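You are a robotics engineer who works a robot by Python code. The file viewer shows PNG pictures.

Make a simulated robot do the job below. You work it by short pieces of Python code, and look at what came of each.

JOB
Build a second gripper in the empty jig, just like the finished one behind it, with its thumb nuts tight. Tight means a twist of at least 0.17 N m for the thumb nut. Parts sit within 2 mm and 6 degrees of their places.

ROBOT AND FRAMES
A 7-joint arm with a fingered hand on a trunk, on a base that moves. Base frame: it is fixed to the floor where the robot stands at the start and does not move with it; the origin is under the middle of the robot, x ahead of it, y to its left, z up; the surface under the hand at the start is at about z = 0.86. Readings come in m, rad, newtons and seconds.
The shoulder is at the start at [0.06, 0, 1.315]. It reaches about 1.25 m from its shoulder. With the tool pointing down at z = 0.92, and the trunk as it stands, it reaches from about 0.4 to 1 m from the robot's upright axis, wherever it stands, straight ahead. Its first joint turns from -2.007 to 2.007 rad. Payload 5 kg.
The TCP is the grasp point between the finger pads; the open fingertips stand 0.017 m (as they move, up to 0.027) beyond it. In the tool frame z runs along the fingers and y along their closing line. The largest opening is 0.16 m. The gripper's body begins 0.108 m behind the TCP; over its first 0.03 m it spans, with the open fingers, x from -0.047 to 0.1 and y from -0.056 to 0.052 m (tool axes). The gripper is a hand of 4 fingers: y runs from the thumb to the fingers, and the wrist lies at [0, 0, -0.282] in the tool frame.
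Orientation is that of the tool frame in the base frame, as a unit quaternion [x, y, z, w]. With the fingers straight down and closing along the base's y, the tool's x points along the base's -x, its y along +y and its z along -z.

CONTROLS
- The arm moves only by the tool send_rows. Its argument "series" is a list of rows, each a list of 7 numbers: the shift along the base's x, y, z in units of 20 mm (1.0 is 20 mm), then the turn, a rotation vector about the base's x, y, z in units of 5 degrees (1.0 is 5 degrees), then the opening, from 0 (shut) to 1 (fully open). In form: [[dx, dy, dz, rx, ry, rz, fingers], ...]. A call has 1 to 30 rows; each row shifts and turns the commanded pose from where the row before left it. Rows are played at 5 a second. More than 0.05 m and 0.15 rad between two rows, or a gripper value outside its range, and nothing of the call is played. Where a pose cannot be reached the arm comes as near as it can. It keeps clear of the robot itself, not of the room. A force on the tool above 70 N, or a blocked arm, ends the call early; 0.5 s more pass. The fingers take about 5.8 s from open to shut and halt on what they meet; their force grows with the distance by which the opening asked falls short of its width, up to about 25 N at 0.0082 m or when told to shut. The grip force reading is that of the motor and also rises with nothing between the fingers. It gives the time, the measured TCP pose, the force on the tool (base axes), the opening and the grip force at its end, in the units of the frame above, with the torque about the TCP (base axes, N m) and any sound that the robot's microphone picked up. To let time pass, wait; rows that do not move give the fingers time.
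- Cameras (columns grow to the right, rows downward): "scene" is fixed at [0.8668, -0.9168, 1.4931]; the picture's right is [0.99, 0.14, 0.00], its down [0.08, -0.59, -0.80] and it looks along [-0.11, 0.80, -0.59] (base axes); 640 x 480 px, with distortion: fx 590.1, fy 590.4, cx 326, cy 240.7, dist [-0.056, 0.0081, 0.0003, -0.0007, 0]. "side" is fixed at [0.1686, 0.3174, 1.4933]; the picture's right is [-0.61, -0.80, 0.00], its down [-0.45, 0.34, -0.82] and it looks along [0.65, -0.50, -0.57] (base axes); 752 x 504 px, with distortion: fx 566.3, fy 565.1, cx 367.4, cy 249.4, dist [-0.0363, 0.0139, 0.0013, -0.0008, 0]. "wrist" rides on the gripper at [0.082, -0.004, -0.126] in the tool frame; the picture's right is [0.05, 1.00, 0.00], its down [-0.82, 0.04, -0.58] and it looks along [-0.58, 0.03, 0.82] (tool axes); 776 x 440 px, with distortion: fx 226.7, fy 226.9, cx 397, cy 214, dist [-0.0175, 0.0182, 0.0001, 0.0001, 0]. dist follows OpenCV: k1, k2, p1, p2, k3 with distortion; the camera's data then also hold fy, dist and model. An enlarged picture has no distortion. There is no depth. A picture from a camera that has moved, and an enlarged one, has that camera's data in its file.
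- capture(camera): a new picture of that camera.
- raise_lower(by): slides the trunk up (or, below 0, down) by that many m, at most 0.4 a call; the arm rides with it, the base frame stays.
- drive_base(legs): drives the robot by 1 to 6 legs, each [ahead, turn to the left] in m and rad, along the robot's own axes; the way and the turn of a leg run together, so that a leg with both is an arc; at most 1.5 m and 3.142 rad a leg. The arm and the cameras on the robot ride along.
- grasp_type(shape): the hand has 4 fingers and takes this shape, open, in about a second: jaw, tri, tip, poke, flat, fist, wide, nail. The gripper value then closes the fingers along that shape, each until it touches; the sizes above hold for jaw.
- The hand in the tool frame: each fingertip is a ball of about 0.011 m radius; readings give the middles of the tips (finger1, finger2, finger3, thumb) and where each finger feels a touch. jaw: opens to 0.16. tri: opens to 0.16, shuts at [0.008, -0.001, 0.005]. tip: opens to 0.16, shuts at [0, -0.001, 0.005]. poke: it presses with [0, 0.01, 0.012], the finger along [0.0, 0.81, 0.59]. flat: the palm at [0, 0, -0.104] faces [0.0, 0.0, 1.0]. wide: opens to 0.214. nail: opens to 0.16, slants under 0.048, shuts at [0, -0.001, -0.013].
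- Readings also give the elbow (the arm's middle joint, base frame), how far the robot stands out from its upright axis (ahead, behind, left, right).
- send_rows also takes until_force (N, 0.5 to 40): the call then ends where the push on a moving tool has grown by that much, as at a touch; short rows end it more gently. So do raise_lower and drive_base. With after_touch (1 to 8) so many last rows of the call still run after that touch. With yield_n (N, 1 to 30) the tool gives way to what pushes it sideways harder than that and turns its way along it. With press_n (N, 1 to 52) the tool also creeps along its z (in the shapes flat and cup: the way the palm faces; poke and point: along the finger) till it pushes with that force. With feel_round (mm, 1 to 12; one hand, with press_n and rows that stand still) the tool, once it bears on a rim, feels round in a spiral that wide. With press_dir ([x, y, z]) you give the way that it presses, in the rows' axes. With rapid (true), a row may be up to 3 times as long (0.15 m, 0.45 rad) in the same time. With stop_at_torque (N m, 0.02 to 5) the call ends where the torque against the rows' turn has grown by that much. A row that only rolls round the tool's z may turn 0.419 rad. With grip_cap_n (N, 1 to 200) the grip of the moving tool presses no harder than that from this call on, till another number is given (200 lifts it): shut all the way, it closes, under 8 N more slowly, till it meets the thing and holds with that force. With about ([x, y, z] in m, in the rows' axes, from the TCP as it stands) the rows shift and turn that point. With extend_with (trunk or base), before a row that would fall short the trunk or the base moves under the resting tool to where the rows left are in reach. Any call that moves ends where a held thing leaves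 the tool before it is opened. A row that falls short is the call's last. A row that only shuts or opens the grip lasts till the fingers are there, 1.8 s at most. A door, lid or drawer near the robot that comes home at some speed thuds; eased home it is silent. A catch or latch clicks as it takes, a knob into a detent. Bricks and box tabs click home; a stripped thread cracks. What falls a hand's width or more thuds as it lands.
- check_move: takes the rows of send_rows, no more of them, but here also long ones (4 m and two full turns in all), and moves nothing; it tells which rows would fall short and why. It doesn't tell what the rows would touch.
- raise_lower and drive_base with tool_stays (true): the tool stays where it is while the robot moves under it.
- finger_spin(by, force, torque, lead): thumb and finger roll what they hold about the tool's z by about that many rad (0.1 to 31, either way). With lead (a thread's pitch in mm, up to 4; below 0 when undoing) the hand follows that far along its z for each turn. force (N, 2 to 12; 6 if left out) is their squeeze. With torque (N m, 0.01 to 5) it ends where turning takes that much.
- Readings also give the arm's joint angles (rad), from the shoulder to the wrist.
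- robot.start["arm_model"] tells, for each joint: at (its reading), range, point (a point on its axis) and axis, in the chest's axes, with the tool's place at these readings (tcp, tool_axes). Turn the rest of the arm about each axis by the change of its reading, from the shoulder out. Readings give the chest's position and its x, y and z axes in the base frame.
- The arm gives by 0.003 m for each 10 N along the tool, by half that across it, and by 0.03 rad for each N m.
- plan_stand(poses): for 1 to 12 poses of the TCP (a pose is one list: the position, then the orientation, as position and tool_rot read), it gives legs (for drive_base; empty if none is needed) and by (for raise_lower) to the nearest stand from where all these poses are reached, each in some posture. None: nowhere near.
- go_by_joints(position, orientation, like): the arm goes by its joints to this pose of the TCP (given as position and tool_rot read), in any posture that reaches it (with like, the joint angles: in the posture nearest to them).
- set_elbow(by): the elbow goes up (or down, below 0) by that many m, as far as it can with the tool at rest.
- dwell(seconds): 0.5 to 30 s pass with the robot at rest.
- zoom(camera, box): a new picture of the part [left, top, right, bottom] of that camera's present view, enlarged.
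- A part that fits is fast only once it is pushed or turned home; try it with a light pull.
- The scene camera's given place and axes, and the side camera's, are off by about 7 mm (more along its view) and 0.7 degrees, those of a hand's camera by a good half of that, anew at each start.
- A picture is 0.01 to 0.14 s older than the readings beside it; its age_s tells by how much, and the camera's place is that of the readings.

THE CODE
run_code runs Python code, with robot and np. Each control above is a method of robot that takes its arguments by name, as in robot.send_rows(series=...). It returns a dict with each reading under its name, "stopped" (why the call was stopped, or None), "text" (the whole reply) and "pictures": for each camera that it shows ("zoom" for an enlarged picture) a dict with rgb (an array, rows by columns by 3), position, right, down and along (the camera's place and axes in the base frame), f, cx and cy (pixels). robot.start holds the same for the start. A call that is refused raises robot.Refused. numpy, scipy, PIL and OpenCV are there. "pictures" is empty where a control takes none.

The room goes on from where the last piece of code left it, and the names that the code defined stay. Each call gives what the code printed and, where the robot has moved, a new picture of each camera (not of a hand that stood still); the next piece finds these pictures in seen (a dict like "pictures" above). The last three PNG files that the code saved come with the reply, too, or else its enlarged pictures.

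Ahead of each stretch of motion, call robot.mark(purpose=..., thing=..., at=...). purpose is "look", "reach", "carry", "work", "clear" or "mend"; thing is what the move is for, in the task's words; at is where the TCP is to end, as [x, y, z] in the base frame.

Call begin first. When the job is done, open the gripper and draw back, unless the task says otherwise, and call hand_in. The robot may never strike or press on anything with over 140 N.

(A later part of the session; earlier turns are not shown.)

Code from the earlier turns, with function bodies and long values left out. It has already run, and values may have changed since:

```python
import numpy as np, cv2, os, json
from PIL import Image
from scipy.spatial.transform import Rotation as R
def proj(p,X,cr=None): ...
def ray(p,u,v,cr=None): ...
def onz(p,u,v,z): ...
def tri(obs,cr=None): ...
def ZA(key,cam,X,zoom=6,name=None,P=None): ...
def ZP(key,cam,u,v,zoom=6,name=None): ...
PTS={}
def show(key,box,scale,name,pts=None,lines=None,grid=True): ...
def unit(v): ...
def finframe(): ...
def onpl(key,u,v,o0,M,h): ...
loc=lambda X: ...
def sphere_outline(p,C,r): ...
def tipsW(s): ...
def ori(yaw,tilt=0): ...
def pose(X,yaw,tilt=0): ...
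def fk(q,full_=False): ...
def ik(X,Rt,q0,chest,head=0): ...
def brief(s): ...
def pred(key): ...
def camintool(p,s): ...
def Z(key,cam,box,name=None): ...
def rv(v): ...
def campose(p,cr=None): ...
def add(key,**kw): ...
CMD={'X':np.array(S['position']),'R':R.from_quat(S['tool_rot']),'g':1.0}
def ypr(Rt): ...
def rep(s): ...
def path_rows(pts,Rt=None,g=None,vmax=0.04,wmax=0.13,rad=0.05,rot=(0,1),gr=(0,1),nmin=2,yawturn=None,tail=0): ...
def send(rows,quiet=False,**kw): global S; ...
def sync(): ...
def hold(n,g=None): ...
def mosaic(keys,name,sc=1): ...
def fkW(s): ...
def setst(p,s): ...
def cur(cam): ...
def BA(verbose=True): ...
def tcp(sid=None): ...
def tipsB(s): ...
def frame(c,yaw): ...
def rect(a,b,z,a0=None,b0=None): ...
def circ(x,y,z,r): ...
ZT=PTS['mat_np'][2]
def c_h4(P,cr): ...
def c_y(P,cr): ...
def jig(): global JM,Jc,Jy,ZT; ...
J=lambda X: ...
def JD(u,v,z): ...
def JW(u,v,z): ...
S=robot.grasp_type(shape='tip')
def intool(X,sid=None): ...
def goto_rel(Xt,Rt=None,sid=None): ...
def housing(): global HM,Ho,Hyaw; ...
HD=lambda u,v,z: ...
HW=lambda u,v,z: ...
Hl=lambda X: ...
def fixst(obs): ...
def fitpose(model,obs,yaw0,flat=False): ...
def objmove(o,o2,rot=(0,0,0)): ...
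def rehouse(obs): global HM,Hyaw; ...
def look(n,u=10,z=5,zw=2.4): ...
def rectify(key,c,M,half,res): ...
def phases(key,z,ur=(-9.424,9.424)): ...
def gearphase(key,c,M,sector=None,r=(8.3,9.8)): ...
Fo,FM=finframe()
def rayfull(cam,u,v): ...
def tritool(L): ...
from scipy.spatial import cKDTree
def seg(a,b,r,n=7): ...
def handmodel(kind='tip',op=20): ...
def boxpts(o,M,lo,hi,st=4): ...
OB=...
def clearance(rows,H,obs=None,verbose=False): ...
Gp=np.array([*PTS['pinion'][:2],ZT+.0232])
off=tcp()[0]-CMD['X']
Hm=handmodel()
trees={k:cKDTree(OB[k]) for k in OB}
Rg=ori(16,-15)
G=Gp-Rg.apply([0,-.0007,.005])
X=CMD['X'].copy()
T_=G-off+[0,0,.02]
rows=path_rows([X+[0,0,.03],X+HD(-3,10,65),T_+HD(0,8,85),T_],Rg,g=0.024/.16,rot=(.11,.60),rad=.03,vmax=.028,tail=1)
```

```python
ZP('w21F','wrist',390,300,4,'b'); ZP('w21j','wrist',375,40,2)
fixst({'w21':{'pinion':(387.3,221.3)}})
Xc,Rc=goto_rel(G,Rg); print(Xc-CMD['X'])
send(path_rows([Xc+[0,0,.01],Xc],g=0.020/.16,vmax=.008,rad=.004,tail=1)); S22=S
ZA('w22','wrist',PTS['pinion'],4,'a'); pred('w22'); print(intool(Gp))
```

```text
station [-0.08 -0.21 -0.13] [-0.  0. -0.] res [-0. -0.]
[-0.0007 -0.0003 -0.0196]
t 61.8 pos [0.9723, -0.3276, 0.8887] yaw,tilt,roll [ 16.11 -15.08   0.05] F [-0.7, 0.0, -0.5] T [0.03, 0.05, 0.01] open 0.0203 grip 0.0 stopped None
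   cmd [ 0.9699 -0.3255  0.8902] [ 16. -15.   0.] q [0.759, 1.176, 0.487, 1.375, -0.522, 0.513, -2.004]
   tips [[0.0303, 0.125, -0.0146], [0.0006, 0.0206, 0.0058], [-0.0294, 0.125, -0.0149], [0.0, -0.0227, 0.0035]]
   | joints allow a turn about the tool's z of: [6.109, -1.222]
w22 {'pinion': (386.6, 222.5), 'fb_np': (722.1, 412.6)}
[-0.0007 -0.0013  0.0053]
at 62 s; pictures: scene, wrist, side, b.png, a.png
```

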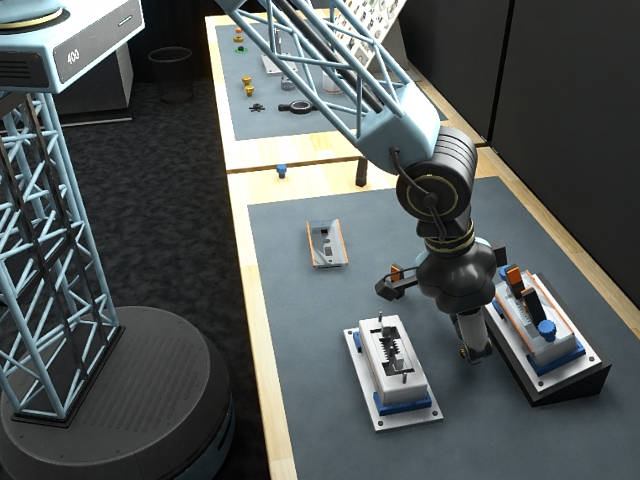

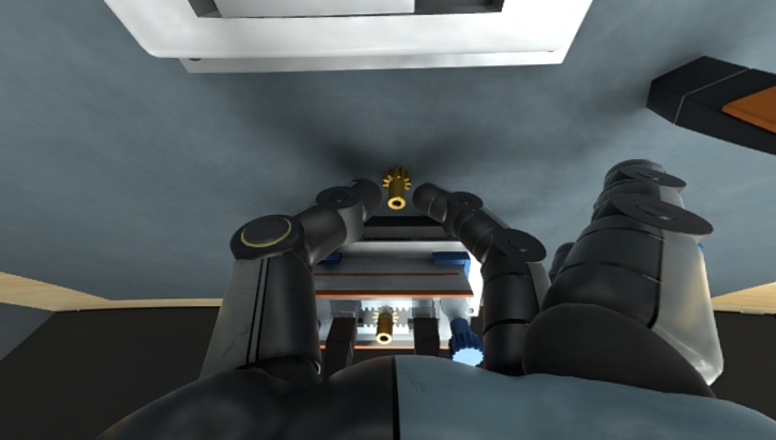

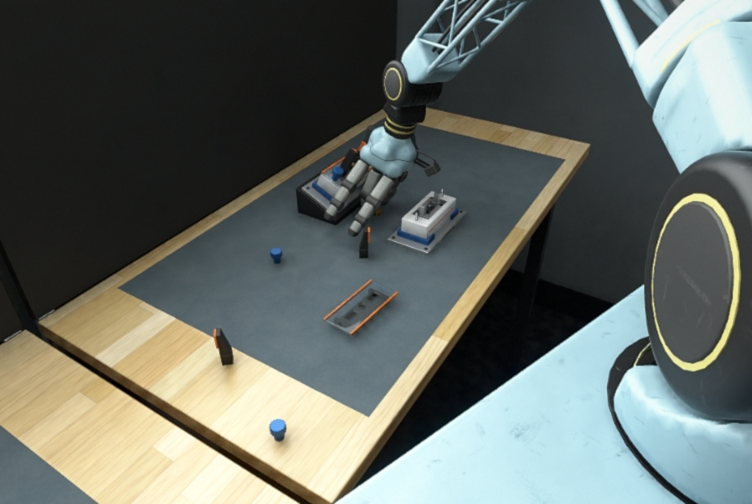

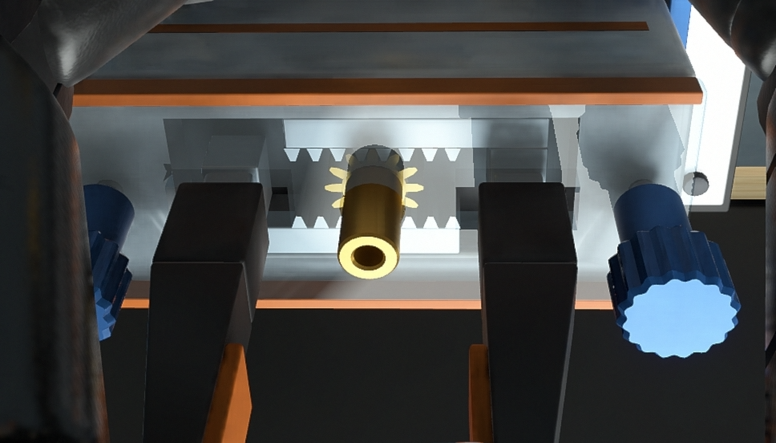

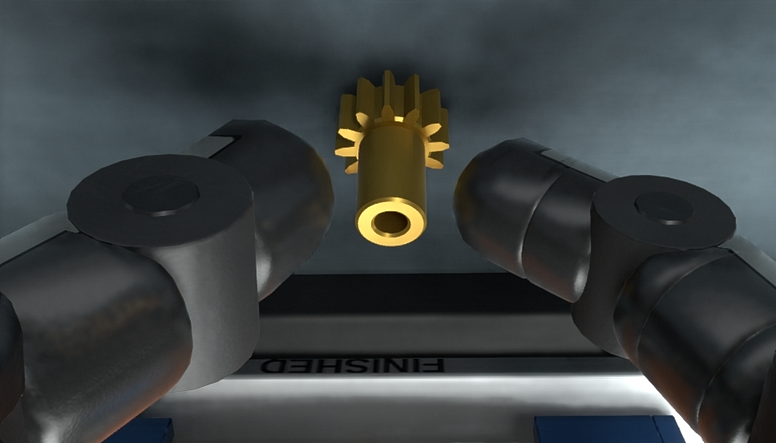

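```python
d=tcp()[1].apply([-.0005,0,0])
send([[*(d/.02),0,0,0,.016/.16]]+hold(1,0)+hold(1,0),grip_cap_n=10); S23=S
ZA('w23','wrist',PTS['pinion'],4,'a')
```

```text
t 63.7 pos [0.9727, -0.3273, 0.8899] yaw,tilt,roll [ 16.11 -15.08   0.05] F [0.4, 0.7, 1.0] T [-0.02, 0.0, -0.02] open 0.008 grip 9.8 stopped None
   cmd [ 0.9703 -0.3254  0.8903] [ 16. -15.   0.] q [0.757, 1.176, 0.489, 1.372, -0.522, 0.515, -2.004]
   tips [[0.0306, 0.1058, -0.0007], [0.0003, 0.0136, 0.0052], [-0.0299, 0.1037, -0.0007], [-0.0002, -0.0143, 0.003]]
   | mean force: [0.09, 0.09, -0.04]
   | touch: [-, [0.0004, 0.0058, 0.0058], -, [0.0008, -0.005, 0.0041]]
   | joints allow a turn about the tool's z of: [6.109, -1.222]
at 64 s; pictures: scene, wrist, side, a.png
```

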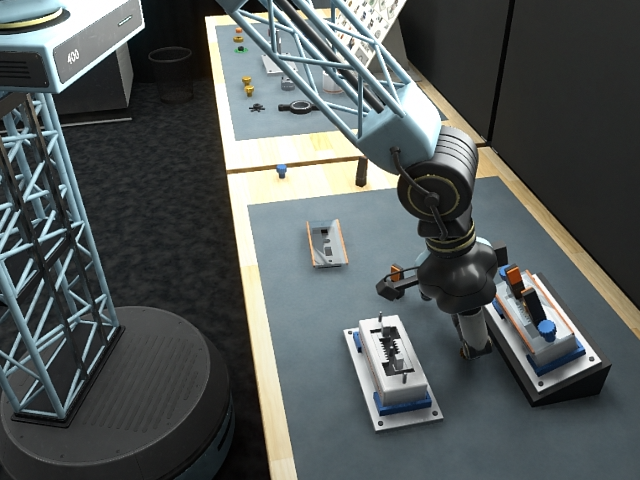

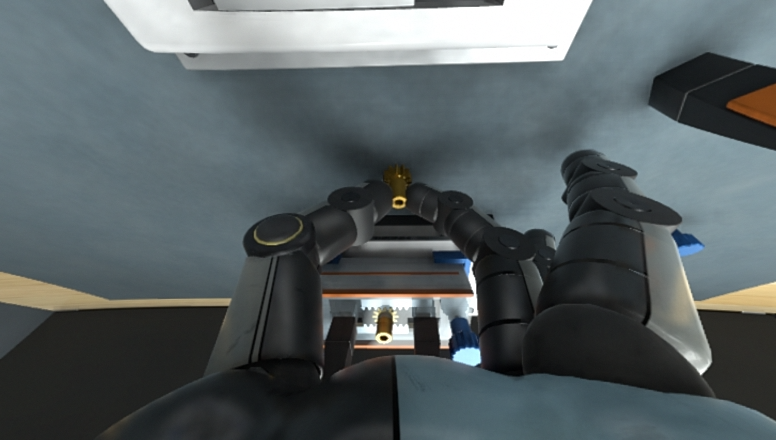

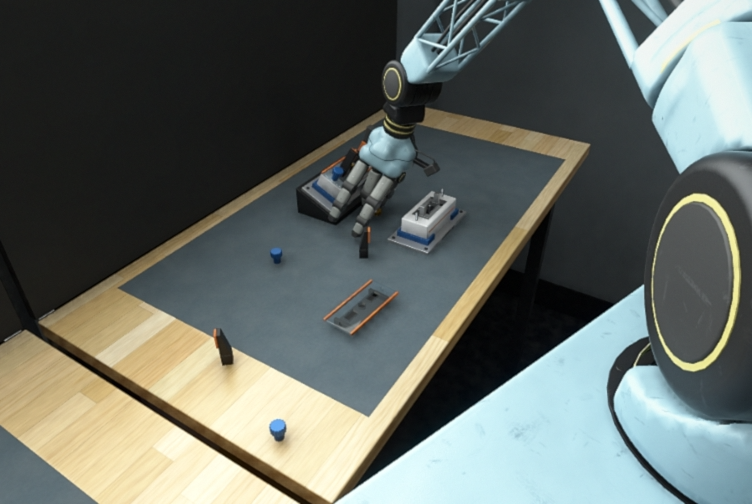

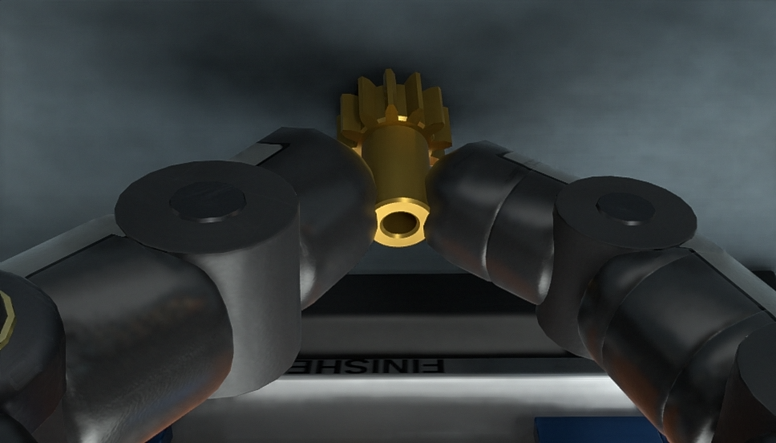

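```python
Rp=ori(16-62.5,-15); Gq=HW(0,0,10+23.2)-Rp.apply([0,0,.005])
robot.mark(purpose='carry',thing='pinion',at=(Gq-[0,0,.02]).tolist())
X=CMD['X'].copy(); T_=Gq-off
rows=path_rows([X+HD(0,4,95),T_+[0,0,.04],T_],Rp,rot=(.38,.88),rad=.03,vmax=.028,tail=2)
print(len(rows),robot.check_move(series=rows)['text']); clearance(rows,np.vstack([handmodel(op=8),[[.006,0,.022,.012]]]))
send(rows); S24=S
def lookp(n,z=12):
    ZA('w%d'%n,'wrist',HW(0,0,z),4.5,'a'); ZA('s%d'%n,'scene',HW(0,0,z),11,'b'); ZA('d%d'%n,'side',HW(0,0,z),16,'c')
lookp(24,15)
```

```text
17 every row is in reach
fingertips at the last pose, as now bent (base frame): [[0.923, -0.283, 0.94], [0.877, -0.369, 0.941], [0.961, -0.327, 0.955], [0.856, -0.388, 0.944]]
finished [14 22 30 31 34 37 34 30 24 21 16 11 12 20 27 29 29]
f2 [13 13 14 30 49 55 56 58 61 65 69 74 77 71 69 69 69]
work [48 59 65 72 72 63 56 51 46 40 34 29 21 12  4  4  4]
table [-2 10 31 57 79 89 90 91 91 91 91 90 79 61 52 52 52]
t 67.4 pos [0.8655, -0.376, 0.9466] yaw,tilt,roll [-46.97 -15.14  -0.06] F [0.0, 0.4, -0.1] T [0.0, -0.01, -0.01] open 0.0081 grip 10.0 stopped None
   cmd [ 0.8638 -0.3753  0.948 ] [-46.5 -15.    0. ] q [0.476, 0.902, -0.014, 1.691, -0.251, 0.307, -1.005]
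   tips [[0.0301, 0.0941, 0.0033], [0.0003, 0.0136, 0.0052], [-0.0297, 0.0949, 0.0034], [-0.0005, -0.0152, 0.004]]
   | mean force: [-0.24, -0.1, -0.24]
   | touch: [-, [0.0007, 0.0067, 0.0051], -, [0.0, -0.0052, 0.0037]]
   | joints allow a turn about the tool's z of: [5.061, -2.618]
at 67 s; pictures: scene, wrist, side, a.png, b.png, c.png
```

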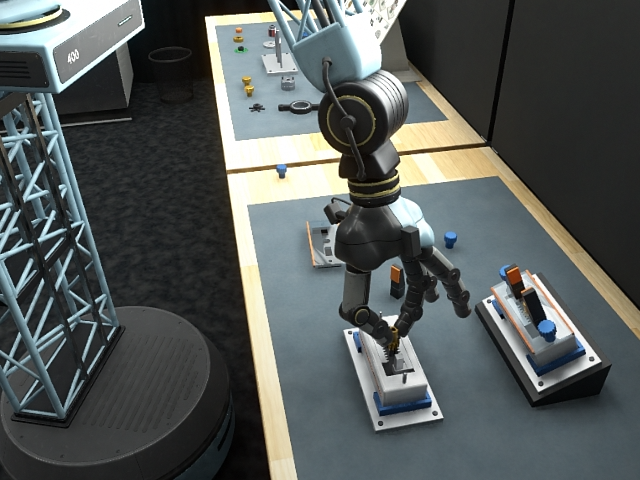

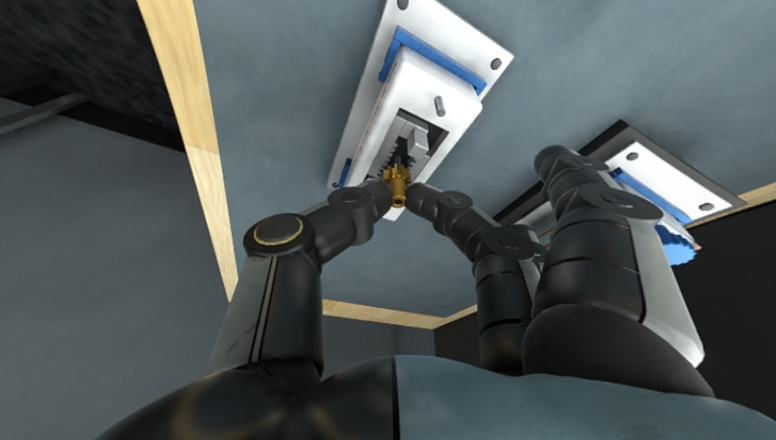

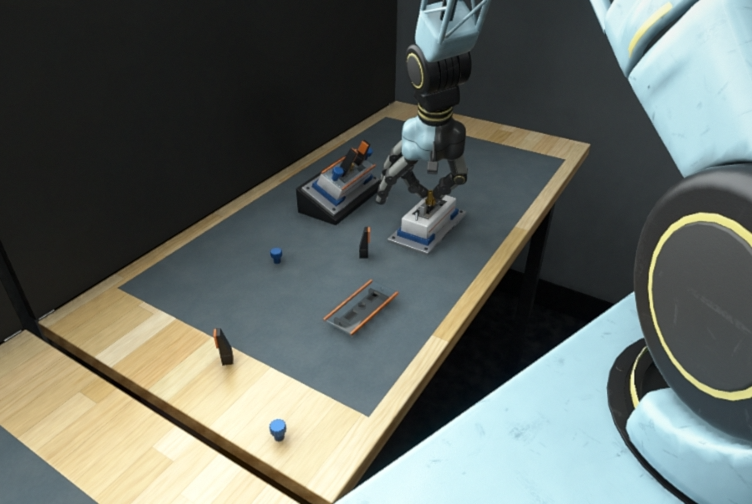

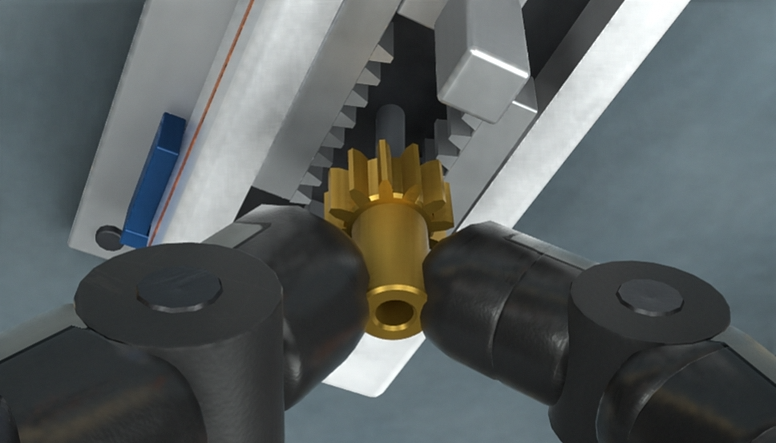

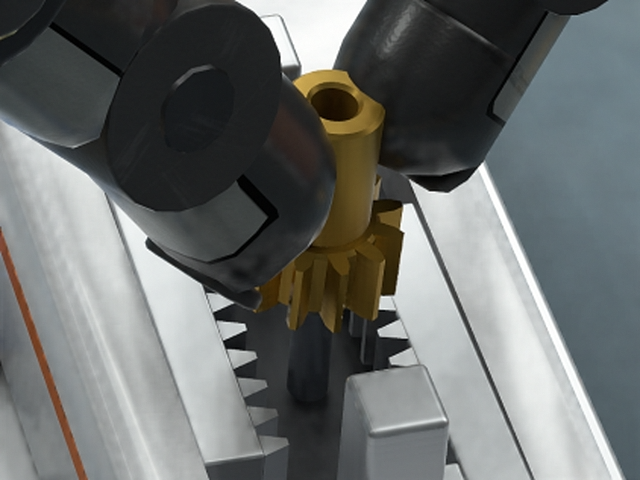

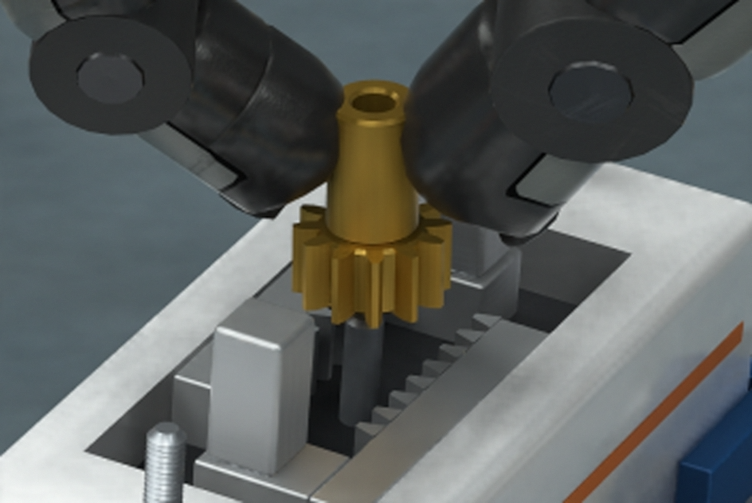

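```python
PN={'top':(0,0,27.9)}
for k in range(12):
    c_,s_=np.cos(np.radians(30*k)),np.sin(np.radians(30*k)); PN['b%d'%k]=(10.45*c_,10.45*s_,0); PN['t%d'%k]=(10.45*c_,10.45*s_,9.6)
ob={'d24':dict(top=(373.5,102),b1=(374.5,327),t1=(377,263),b0=(338.5,324),t0=(339,260),b2=(413,321),t2=(415,257),b11=(306,309),t11=(307,246),b3=(440,305),t3=(443,242)),
 's24':dict(top=(335,102),b5=(292,328),b6=(332,331),b7=(372,320),t5=(302,270),t6=(342,273),t7=(380,261))}
o,Rr=fitpose(PN,ob,0)
def pinlines(o,Rr):
    W=lambda L:o+Rr.apply(np.array(L,float)/1000)
    return [W([PN['b%d'%k],PN['t%d'%k]]) for k in range(12)]+[W(circ(0,0,27.9,2.9)),W(circ(0,0,27.4,6)),W(circ(0,0,9.6,6))]+[(frame(Ho,Hyaw)(circ(0,0,-10,2.5)),(0,255,0))]
im1=show('s24',(230,50,430,420),2.4,None,lines=pinlines(o,Rr)); im2=show('d24',(270,65,470,435),2.4,None,lines=pinlines(o,Rr)); im3=show('w24',(290,20,490,390),2.4,None,lines=pinlines(o,Rr))
Image.fromarray(np.hstack([im1,im2,im3])).save('a.png')
ZP('w24j','wrist',430,105,2.2,'b'); pred('w24j')
```

```text
u,v,z [0.27 1.03 9.98] rot u,v [3.26 1.04] yaw -0.3 sd [0.14 0.06 0.04 0.22 0.44 0.38] rms 1.69 max 4.4
w24j {'jb_fp': (534.7, 134.9), 'jb_nm': (180.0, 401.9), 'pinion': (568.6, 406.6), 'h5A': (426.5, 298.2), 'h5P': (318.0, 417.8), 'h5a': (323.0, 275.7), 'h5b': (444.3, 329.4), 'HA': (415.2, 245.0), 'HP': (318.5, 370.6), 'Ha': (323.4, 231.7), 'Hb': (433.6, 284.4), 'Hd': (230.2, 419.2), 'NA': (414.3, 245.4), 'NP': (316.8, 370.4), 'Na': (322.5, 231.3), 'Nb': (432.3, 284.9), 'Nd': (228.0, 418.5)}
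at 67 s; pictures: a.png, b.png
```

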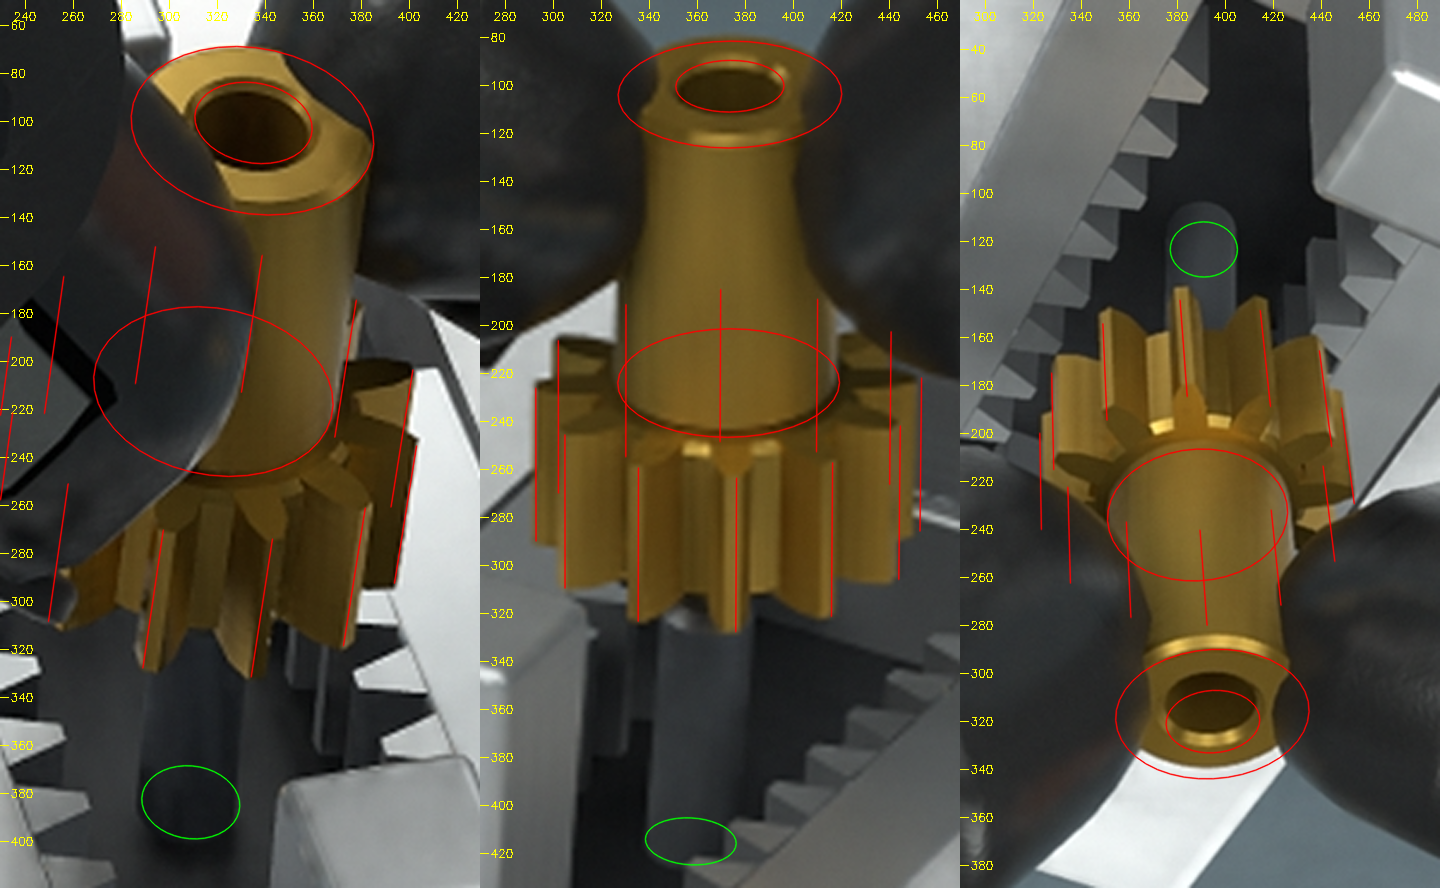

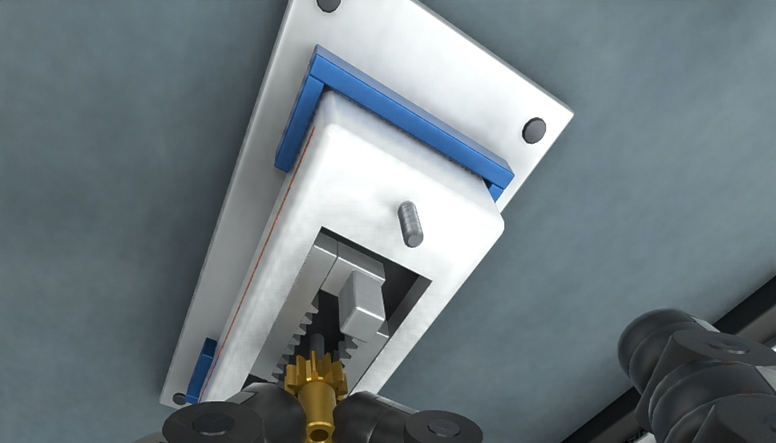

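```python
fixst({'w24j':{'jb_fp':(535,131.5),'NA':(414,241),'Na':(322,226.5),'Nb':(433,280.5),'jb_nm':(179.5,398.5)}})
ob['w24']=dict(top=(395,313.5),b1=(382.5,139.5),t1=(385.5,180),b2=(351.5,148.5),b0=(415,143.5))
o,Rr=fitpose(PN,ob,0)
PINT=(intool(o),tcp()[1].inv()*Rr)
def objto(o,Rr,o2,yaw):
    D=(R.from_matrix(HM)*R.from_euler('z',yaw,degrees=True))*Rr.inv(); return objmove(o,o2,np.degrees(HM.T@D.as_rotvec()))
Xc,Rc=objto(o,Rr,HW(.05,.1,7.3),1.3)
send(path_rows([Xc],Rc,wmax=.02,nmin=4,tail=2),until_force=3); S25=S
lookp(25,12); ZP('w25j','wrist',430,105,2.2,'a'); pred('w25j')
```

```text
station [ 0.67 -0.53  0.83] [-0.03 -0.    0.03] res [-0.1 -0.5  0.2 -0.4  0.4  0.4 -0.8  0.5  0.2  0.8]
u,v,z [ 0.07  0.93 10.02] rot u,v [3.12 1.49] yaw -0.92 sd [0.12 0.06 0.04 0.2  0.38 0.34] rms 1.71 max 4.4
t 69.2 pos [0.8662, -0.378, 0.944] yaw,tilt,roll [-44.35 -14.99  -3.77] F [-0.1, 0.8, -0.5] T [0.0, 0.01, -0.01] open 0.0081 grip 10.0 stopped None
   cmd [ 0.8633 -0.3763  0.9453] [-44.28 -14.89  -3.45] q [0.578, 0.906, 0.082, 1.705, -0.253, 0.272, -1.084]
   tips [[0.0301, 0.0941, 0.0033], [0.0003, 0.0136, 0.0052], [-0.0297, 0.0949, 0.0034], [-0.0005, -0.0152, 0.004]]
   | mean force: [0.12, -0.19, -0.26]
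   | touch: [-, [0.0, 0.0066, 0.0048], -, [0.0001, -0.0052, 0.0039]]
   | joints allow a turn about the tool's z of: [5.236, -2.618]
w25j {'jb_fp': (529.4, 137.1), 'jb_nm': (163.2, 405.5), 'pinion': (554.2, 405.1), 'h5A': (444.7, 298.6), 'h5P': (320.9, 420.6), 'h5a': (333.4, 275.3), 'h5b': (451.2, 330.0), 'HA': (425.7, 244.7), 'HP': (317.1, 372.3), 'Ha': (327.5, 230.2), 'Hb': (435.3, 284.7), 'Hd': (222.2, 423.0), 'NA': (424.8, 245.0), 'NP': (315.3, 372.1), 'Na': (326.7, 229.9), 'Nb': (433.9, 285.2), 'Nd': (220.0, 422.3)}
at 69 s; pictures: scene, wrist, side, b.png, c.png, a.png
```

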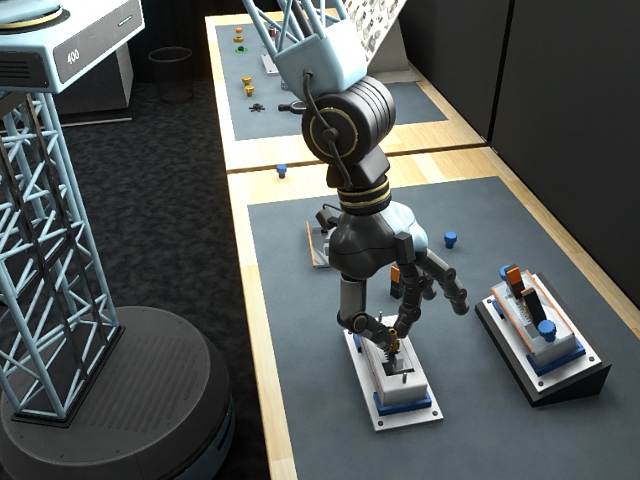

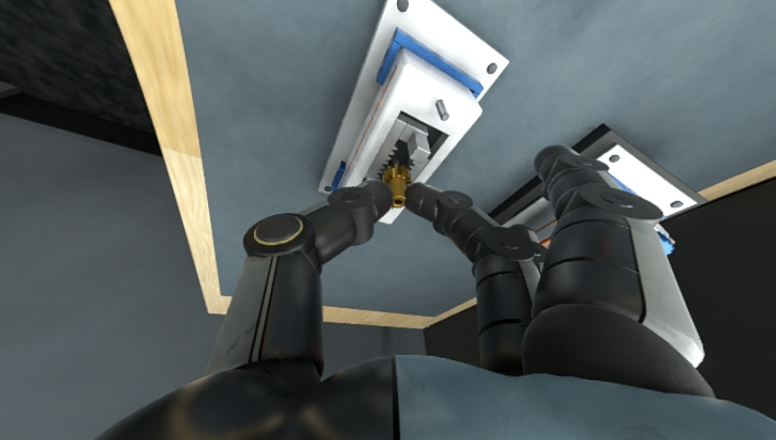

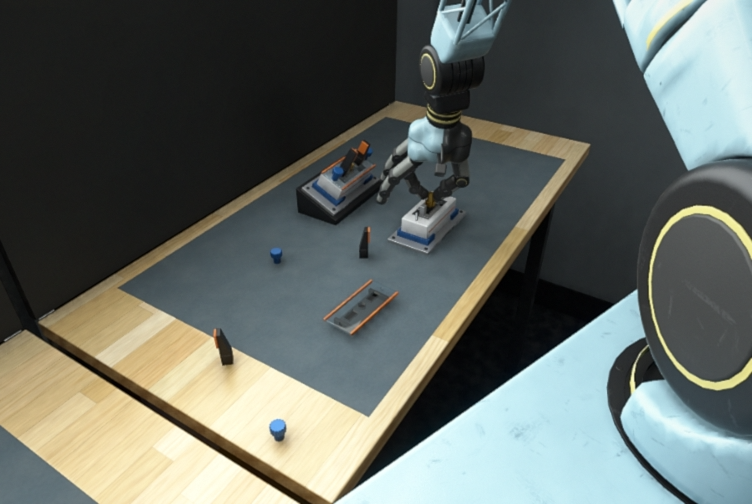

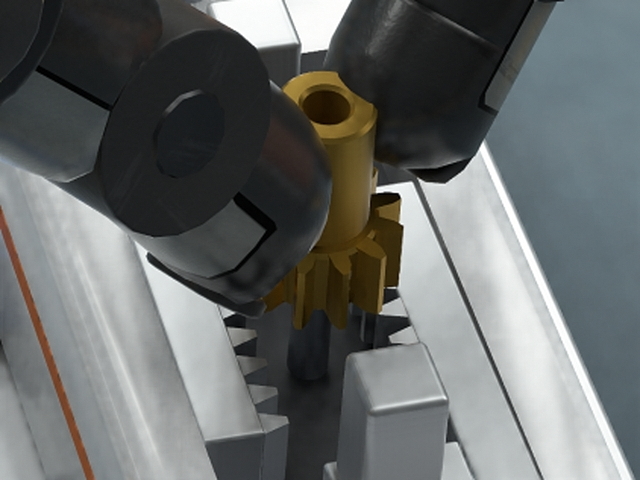

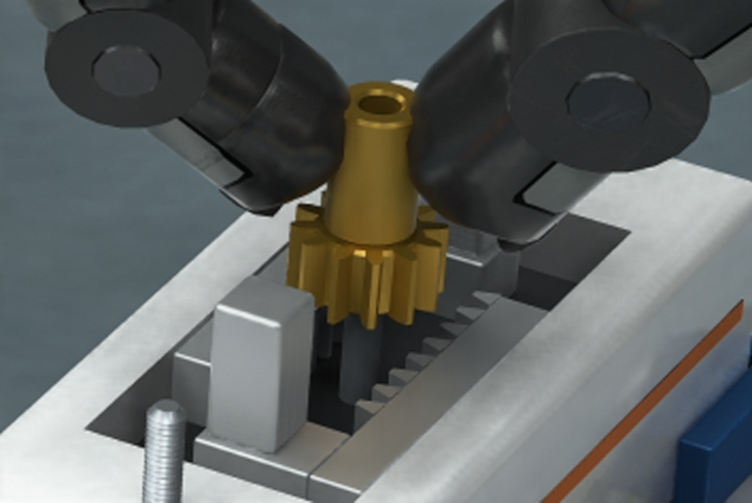

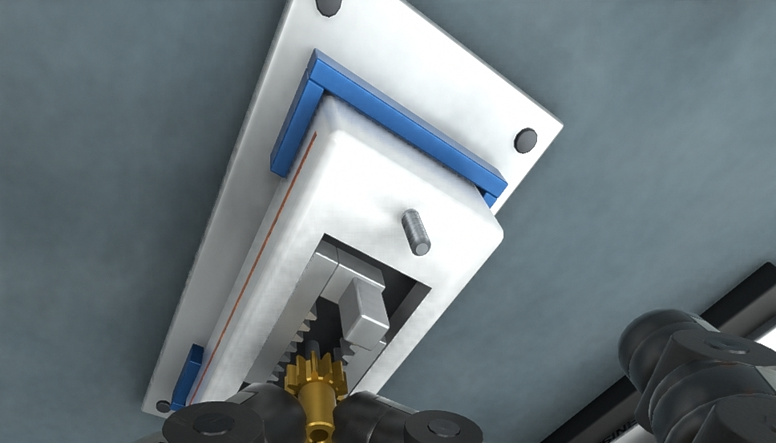

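```python
fixst({'w25j':{'jb_fp':(526.5,141),'NA':(422.5,249),'Na':(324,233),'Nb':(432,288.5),'jb_nm':(162.5,406.5)}})
def held(T):
    P,Rt=tcp(); o=P+Rt.apply(T[0]); Rr=Rt*T[1]; D=R.from_matrix(HM).inv()*Rr; z=D.apply([0,0,1]); x=D.apply([1,0,0])
    print('held at',Hl(o),'rot u,v',np.round(np.degrees([-z[1],z[0]]),2),'yaw',round(np.degrees(np.arctan2(x[1],x[0])),2)); return o,Rr
held(PINT)
ob={'d25':dict(top=(379.5,103),b1=(370,328),t1=(376,264),b0=(333,323),t0=(338,259),b2=(408,323),t2=(414,260),t11=(303,243),b3=(436,308),t3=(442,246)),
 's25':dict(top=(327,104),b5=(300,327),b6=(340,328),b7=(378,316),t5=(306,269),t6=(345,270),t7=(383,258))}
o,Rr=fitpose(PN,ob,0)
```

```text
station [-0.34  1.04 -0.03] [-0.    0.    0.02] res [ 0.3 -0.4 -0.4 -0.1  0.7  0.4 -0.4 -0.4 -0.1  0.5]
held at [0.35 0.05 5.96] rot u,v [-0.2  -0.12] yaw 1.51
u,v,z [0.47 0.19 6.51] rot u,v [-0.26 -0.1 ] yaw 1.56 sd [0.15 0.06 0.05 0.23 0.47 0.4 ] rms 1.8 max 5.7
at 69 s; pictures: none, as the robot has not moved
```

```python
P,Rt=tcp()
for n in [(.008,-.019,.0188),(.007,.018,.019)]: print('nail',Hl(P+Rt.apply(n)))
robot.mark(purpose='carry',thing='pinion',at=(P-[0,0,.013]).tolist())
X=CMD['X']+HD(-.35,0,0)
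send(path_rows([X-[0,0,.0005],X-[0,0,.0125]],vmax=.0015,rad=.0003,tail=1),until_force=3); S26=S
lookp(26,5)
```

```text
nail [-3.91 18.34 13.03]
nail [ 11.26 -15.34  15.48]
t 71.8 pos [0.8663, -0.3776, 0.9325] yaw,tilt,roll [-44.63 -14.92  -3.66] F [0.2, 0.3, -1.1] T [0.0, -0.02, 0.02] open 0.0081 grip 10.1 stopped None
   cmd [ 0.8635 -0.3766  0.9328] [-44.28 -14.89  -3.45] q [0.576, 0.925, 0.08, 1.696, -0.255, 0.262, -1.082]
   tips [[0.0301, 0.0941, 0.0033], [0.0003, 0.0136, 0.0052], [-0.0297, 0.0949, 0.0034], [-0.0005, -0.0152, 0.004]]
   | touch: [-, [-0.0012, 0.0066, 0.0046], -, [0.0002, -0.0053, 0.0035]]
   | joints allow a turn about the tool's z of: [5.236, -2.618]
at 72 s; pictures: scene, wrist, side, a.png, b.png, c.png
```

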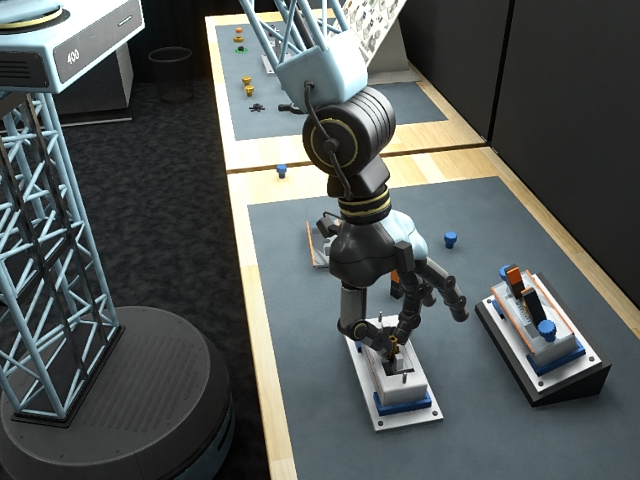

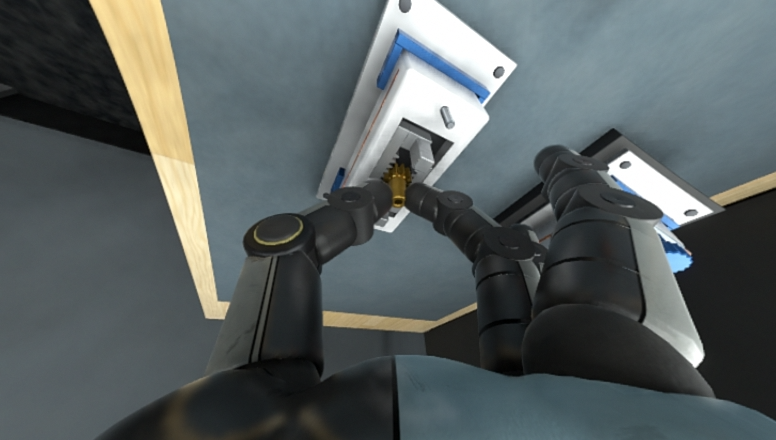

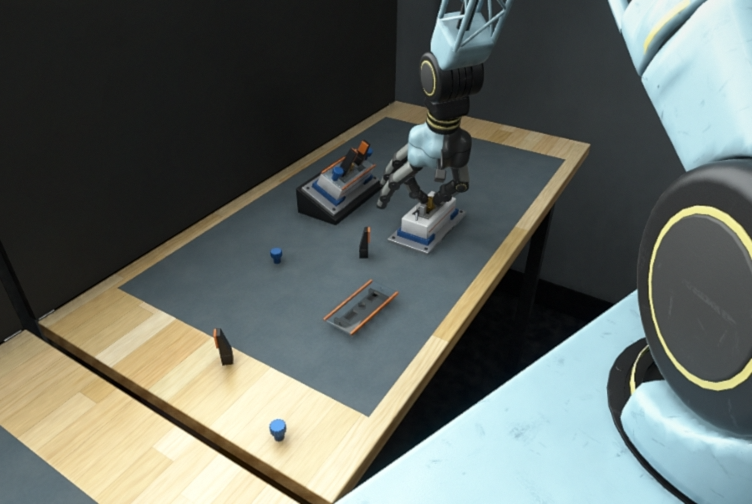

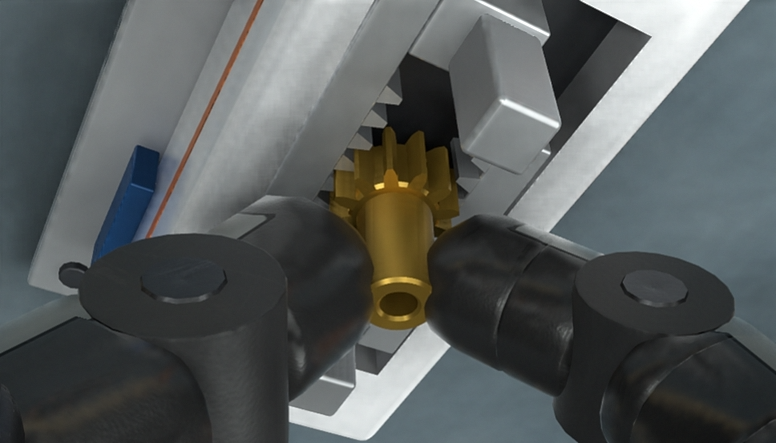

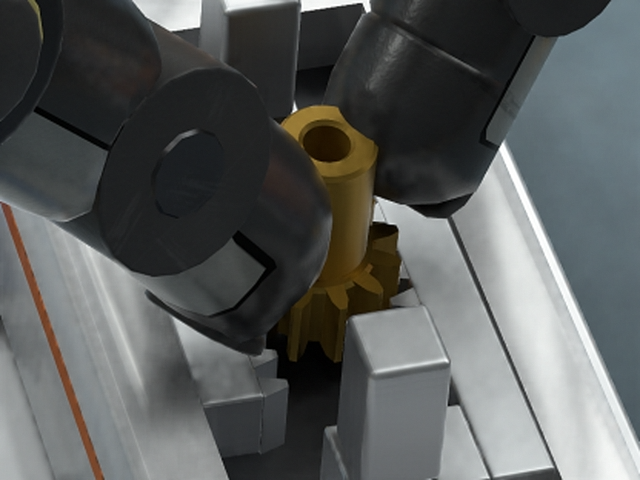

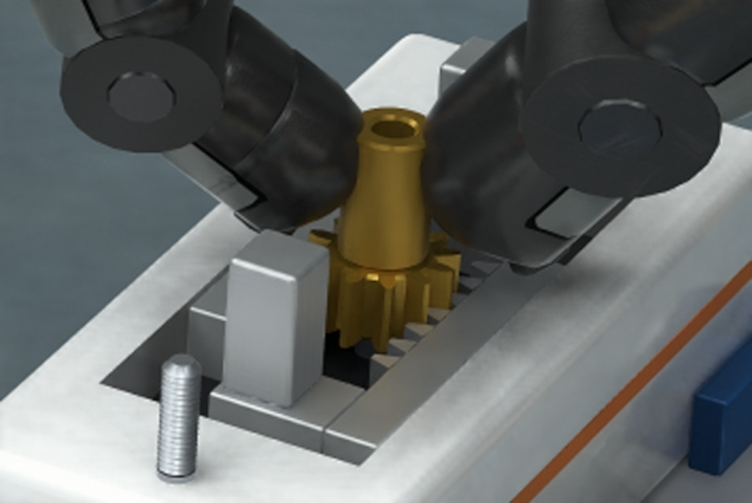

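```python
X=CMD['X'].copy()
robot.mark(purpose='clear',thing='pinion',at=[0.835,-0.31,0.995])
send(hold(1,.021/.16)+hold(1,.021/.16),quiet=True)
rows=path_rows([[X[0],X[1],0.99],[0.835,-0.31,0.995]],ori(-66,-3),rot=(.33,1),rad=.025,vmax=.03); clearance(rows,handmodel())
send(rows,quiet=True)
robot.mark(purpose='reach',thing='cover',at=[0.740,-0.111,ZT+0.022])
S=robot.grasp_type(shape='jaw'); CMD['g']=1.0; rep(S); S27=S
ZA('w27','wrist',HW(0,0,5),3.2,'a'); ZA('s27','scene',HW(0,0,5),5.5,'b'); ZA('d27','side',HW(0,0,3),11,'c')
```

```text
finished [31 23 22 23 23 23 25]
f2 [64 67 74 79 75 72 69]
work [ 8 12 29 44 48 52 53]
table [ 56  69  90 109 113 115 116]
t 76.3 pos [0.8373, -0.3116, 0.9948] yaw,tilt,roll [-65.82  -3.12  -0.24] F [0.4, -0.2, 0.2] T [0.03, 0.02, 0.01] open 0.1602 grip 0.1 stopped None
   cmd [ 0.835 -0.31   0.995] [-66.  -3.  -0.] q [0.45, 0.819, 0.005, 1.703, -0.066, 0.576, -0.81]
   tips [[0.0303, 0.0944, 0.0056], [0.0003, 0.0883, 0.0072], [-0.0298, 0.0908, 0.0057], [-0.0003, -0.087, 0.0058]]
at 76 s; pictures: scene, wrist, side, a.png, b.png, c.png
```

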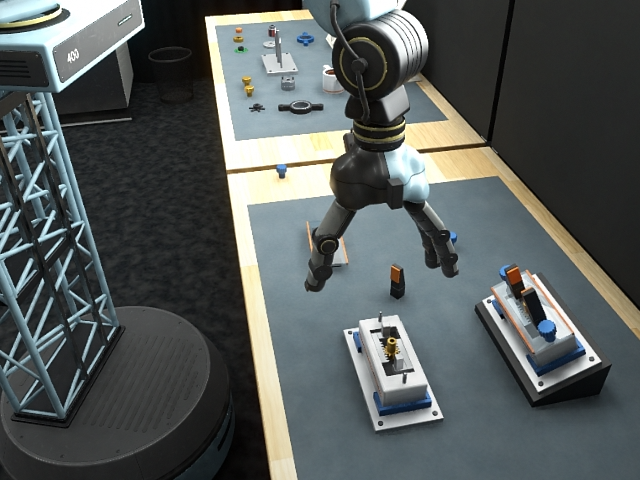

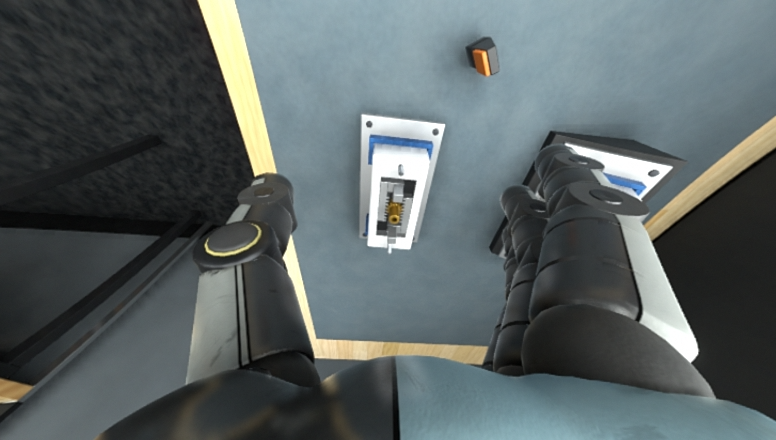

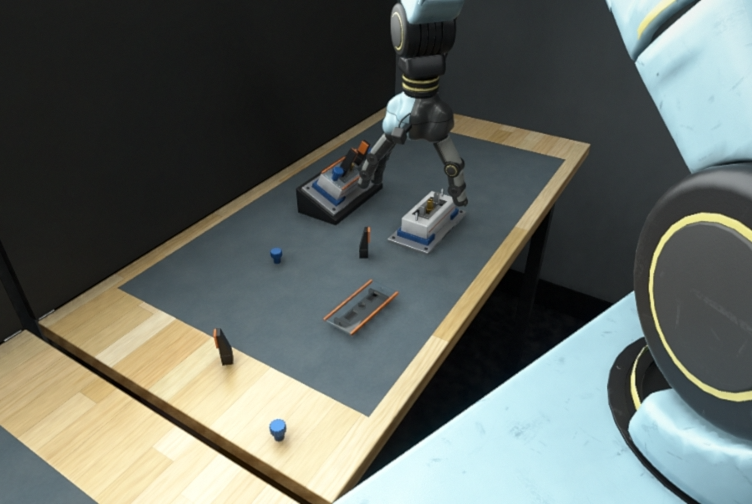

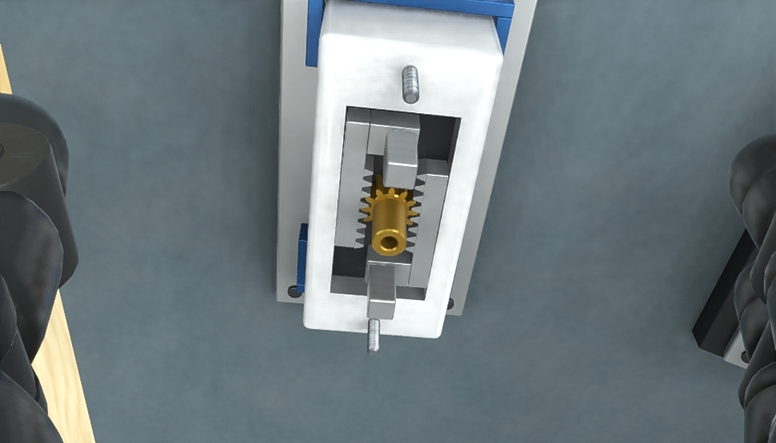

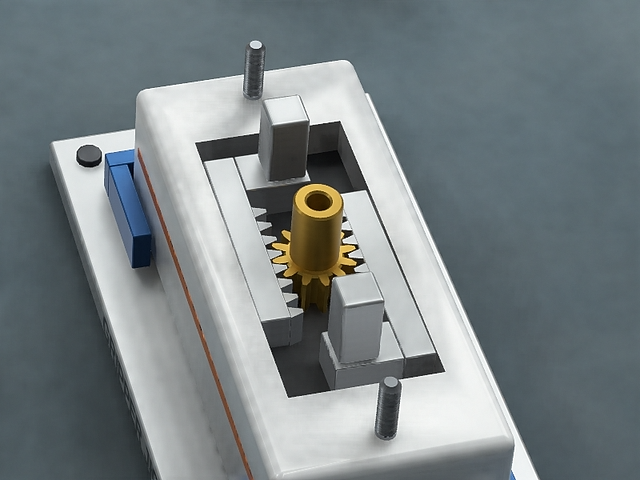

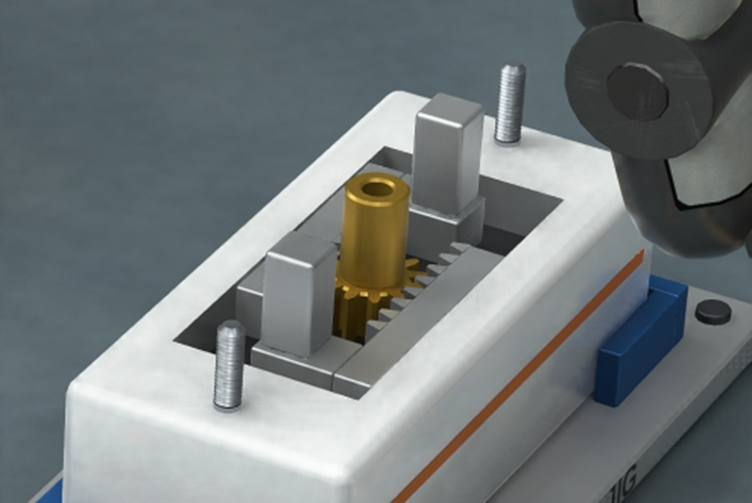

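```python
rehouse({'s27':dict(A=(256.5,44.5),B=(391,381.5),a=(195,141.5),b=(339.5,120.5),c=(446,372),d=(288.5,397.5)),'d27':dict(A=(230.5,324),B=(513.5,66),a=(359,401),b=(172,342),c=(384,146),d=(564,199))})
fixst({'w27':{'Na':(346,106),'Nb':(461,117),'Nc':(425.5,301),'Nd':(330,292.5),'NA':(410,98),'NB':(373.5,349)}})
for n,o_ in {'pinion':{'w27':(389,241.5),'s27':(319,200),'d27':(378,188.5)},'postA':{'w27':(399.5,176.5),'s27':(286,108),'d27':(301,251)},'postB':{'w27':(381,308),'s27':(359,288),'d27':(451,109)}}.items(): print(n,Hl(tri(o_)[0]))
Cc=(PTS['cv_h1']+PTS['cv_h2']+PTS['cv_c'])/3; d=PTS['cv_h2']-PTS['cv_h1']; Cy=np.degrees(np.arctan2(d[1],d[0])); CM=R.from_euler('z',Cy,degrees=True).as_matrix(); print(Cc,Cy,Cc[2]-ZT)
ZA('cv_si','side',Cc,8); ZA('cv_sc','scene',Cc+CM@[-.05,0,0],10)
f=frame(Cc,Cy); CL=[rect(65,29,0),rect(65,29,-4),rect(40,5.75,0,16),rect(-16,5.75,0,-40),circ(0,0,0,6.75),circ(56,0,0,3),circ(-56,0,0,3)]
show('cv_si',(60,20,700,490),2,'a',lines=[f(L) for L in CL]); show('c_sc',(170,160,440,470),3,'b',lines=[f(L) for L in CL]); show('c_w',(20,70,470,370),3,'c',lines=[f(L) for L in CL]);
```

```text
u,v,z [ 0.17  0.09 -0.08] rot u,v [ 0. -0.] yaw 0.13 sd [0.1  0.07 0.08 0.01 0.01 0.08] rms 0.68 max 1.4
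housing in jig [-0.05  0.04 48.24] -0.33239312017340694
station [-0.23  0.27  0.2 ] [-0.    0.01 -0.05] res [ 0.4 -0.3 -0.1  0.3 -0.8 -1.2 -0.1 -0.5  0.6 -0.1 -0.3  1.7]
pinion [ 0.55  0.16 17.36]
postA [29.87 -0.04 19.37]
postB [-29.79  -0.33  19.25]
[ 0.7399 -0.111   0.8794] 105.2158980308237 0.018766782575777463
at 76 s; pictures: a.png, b.png, c.png
```

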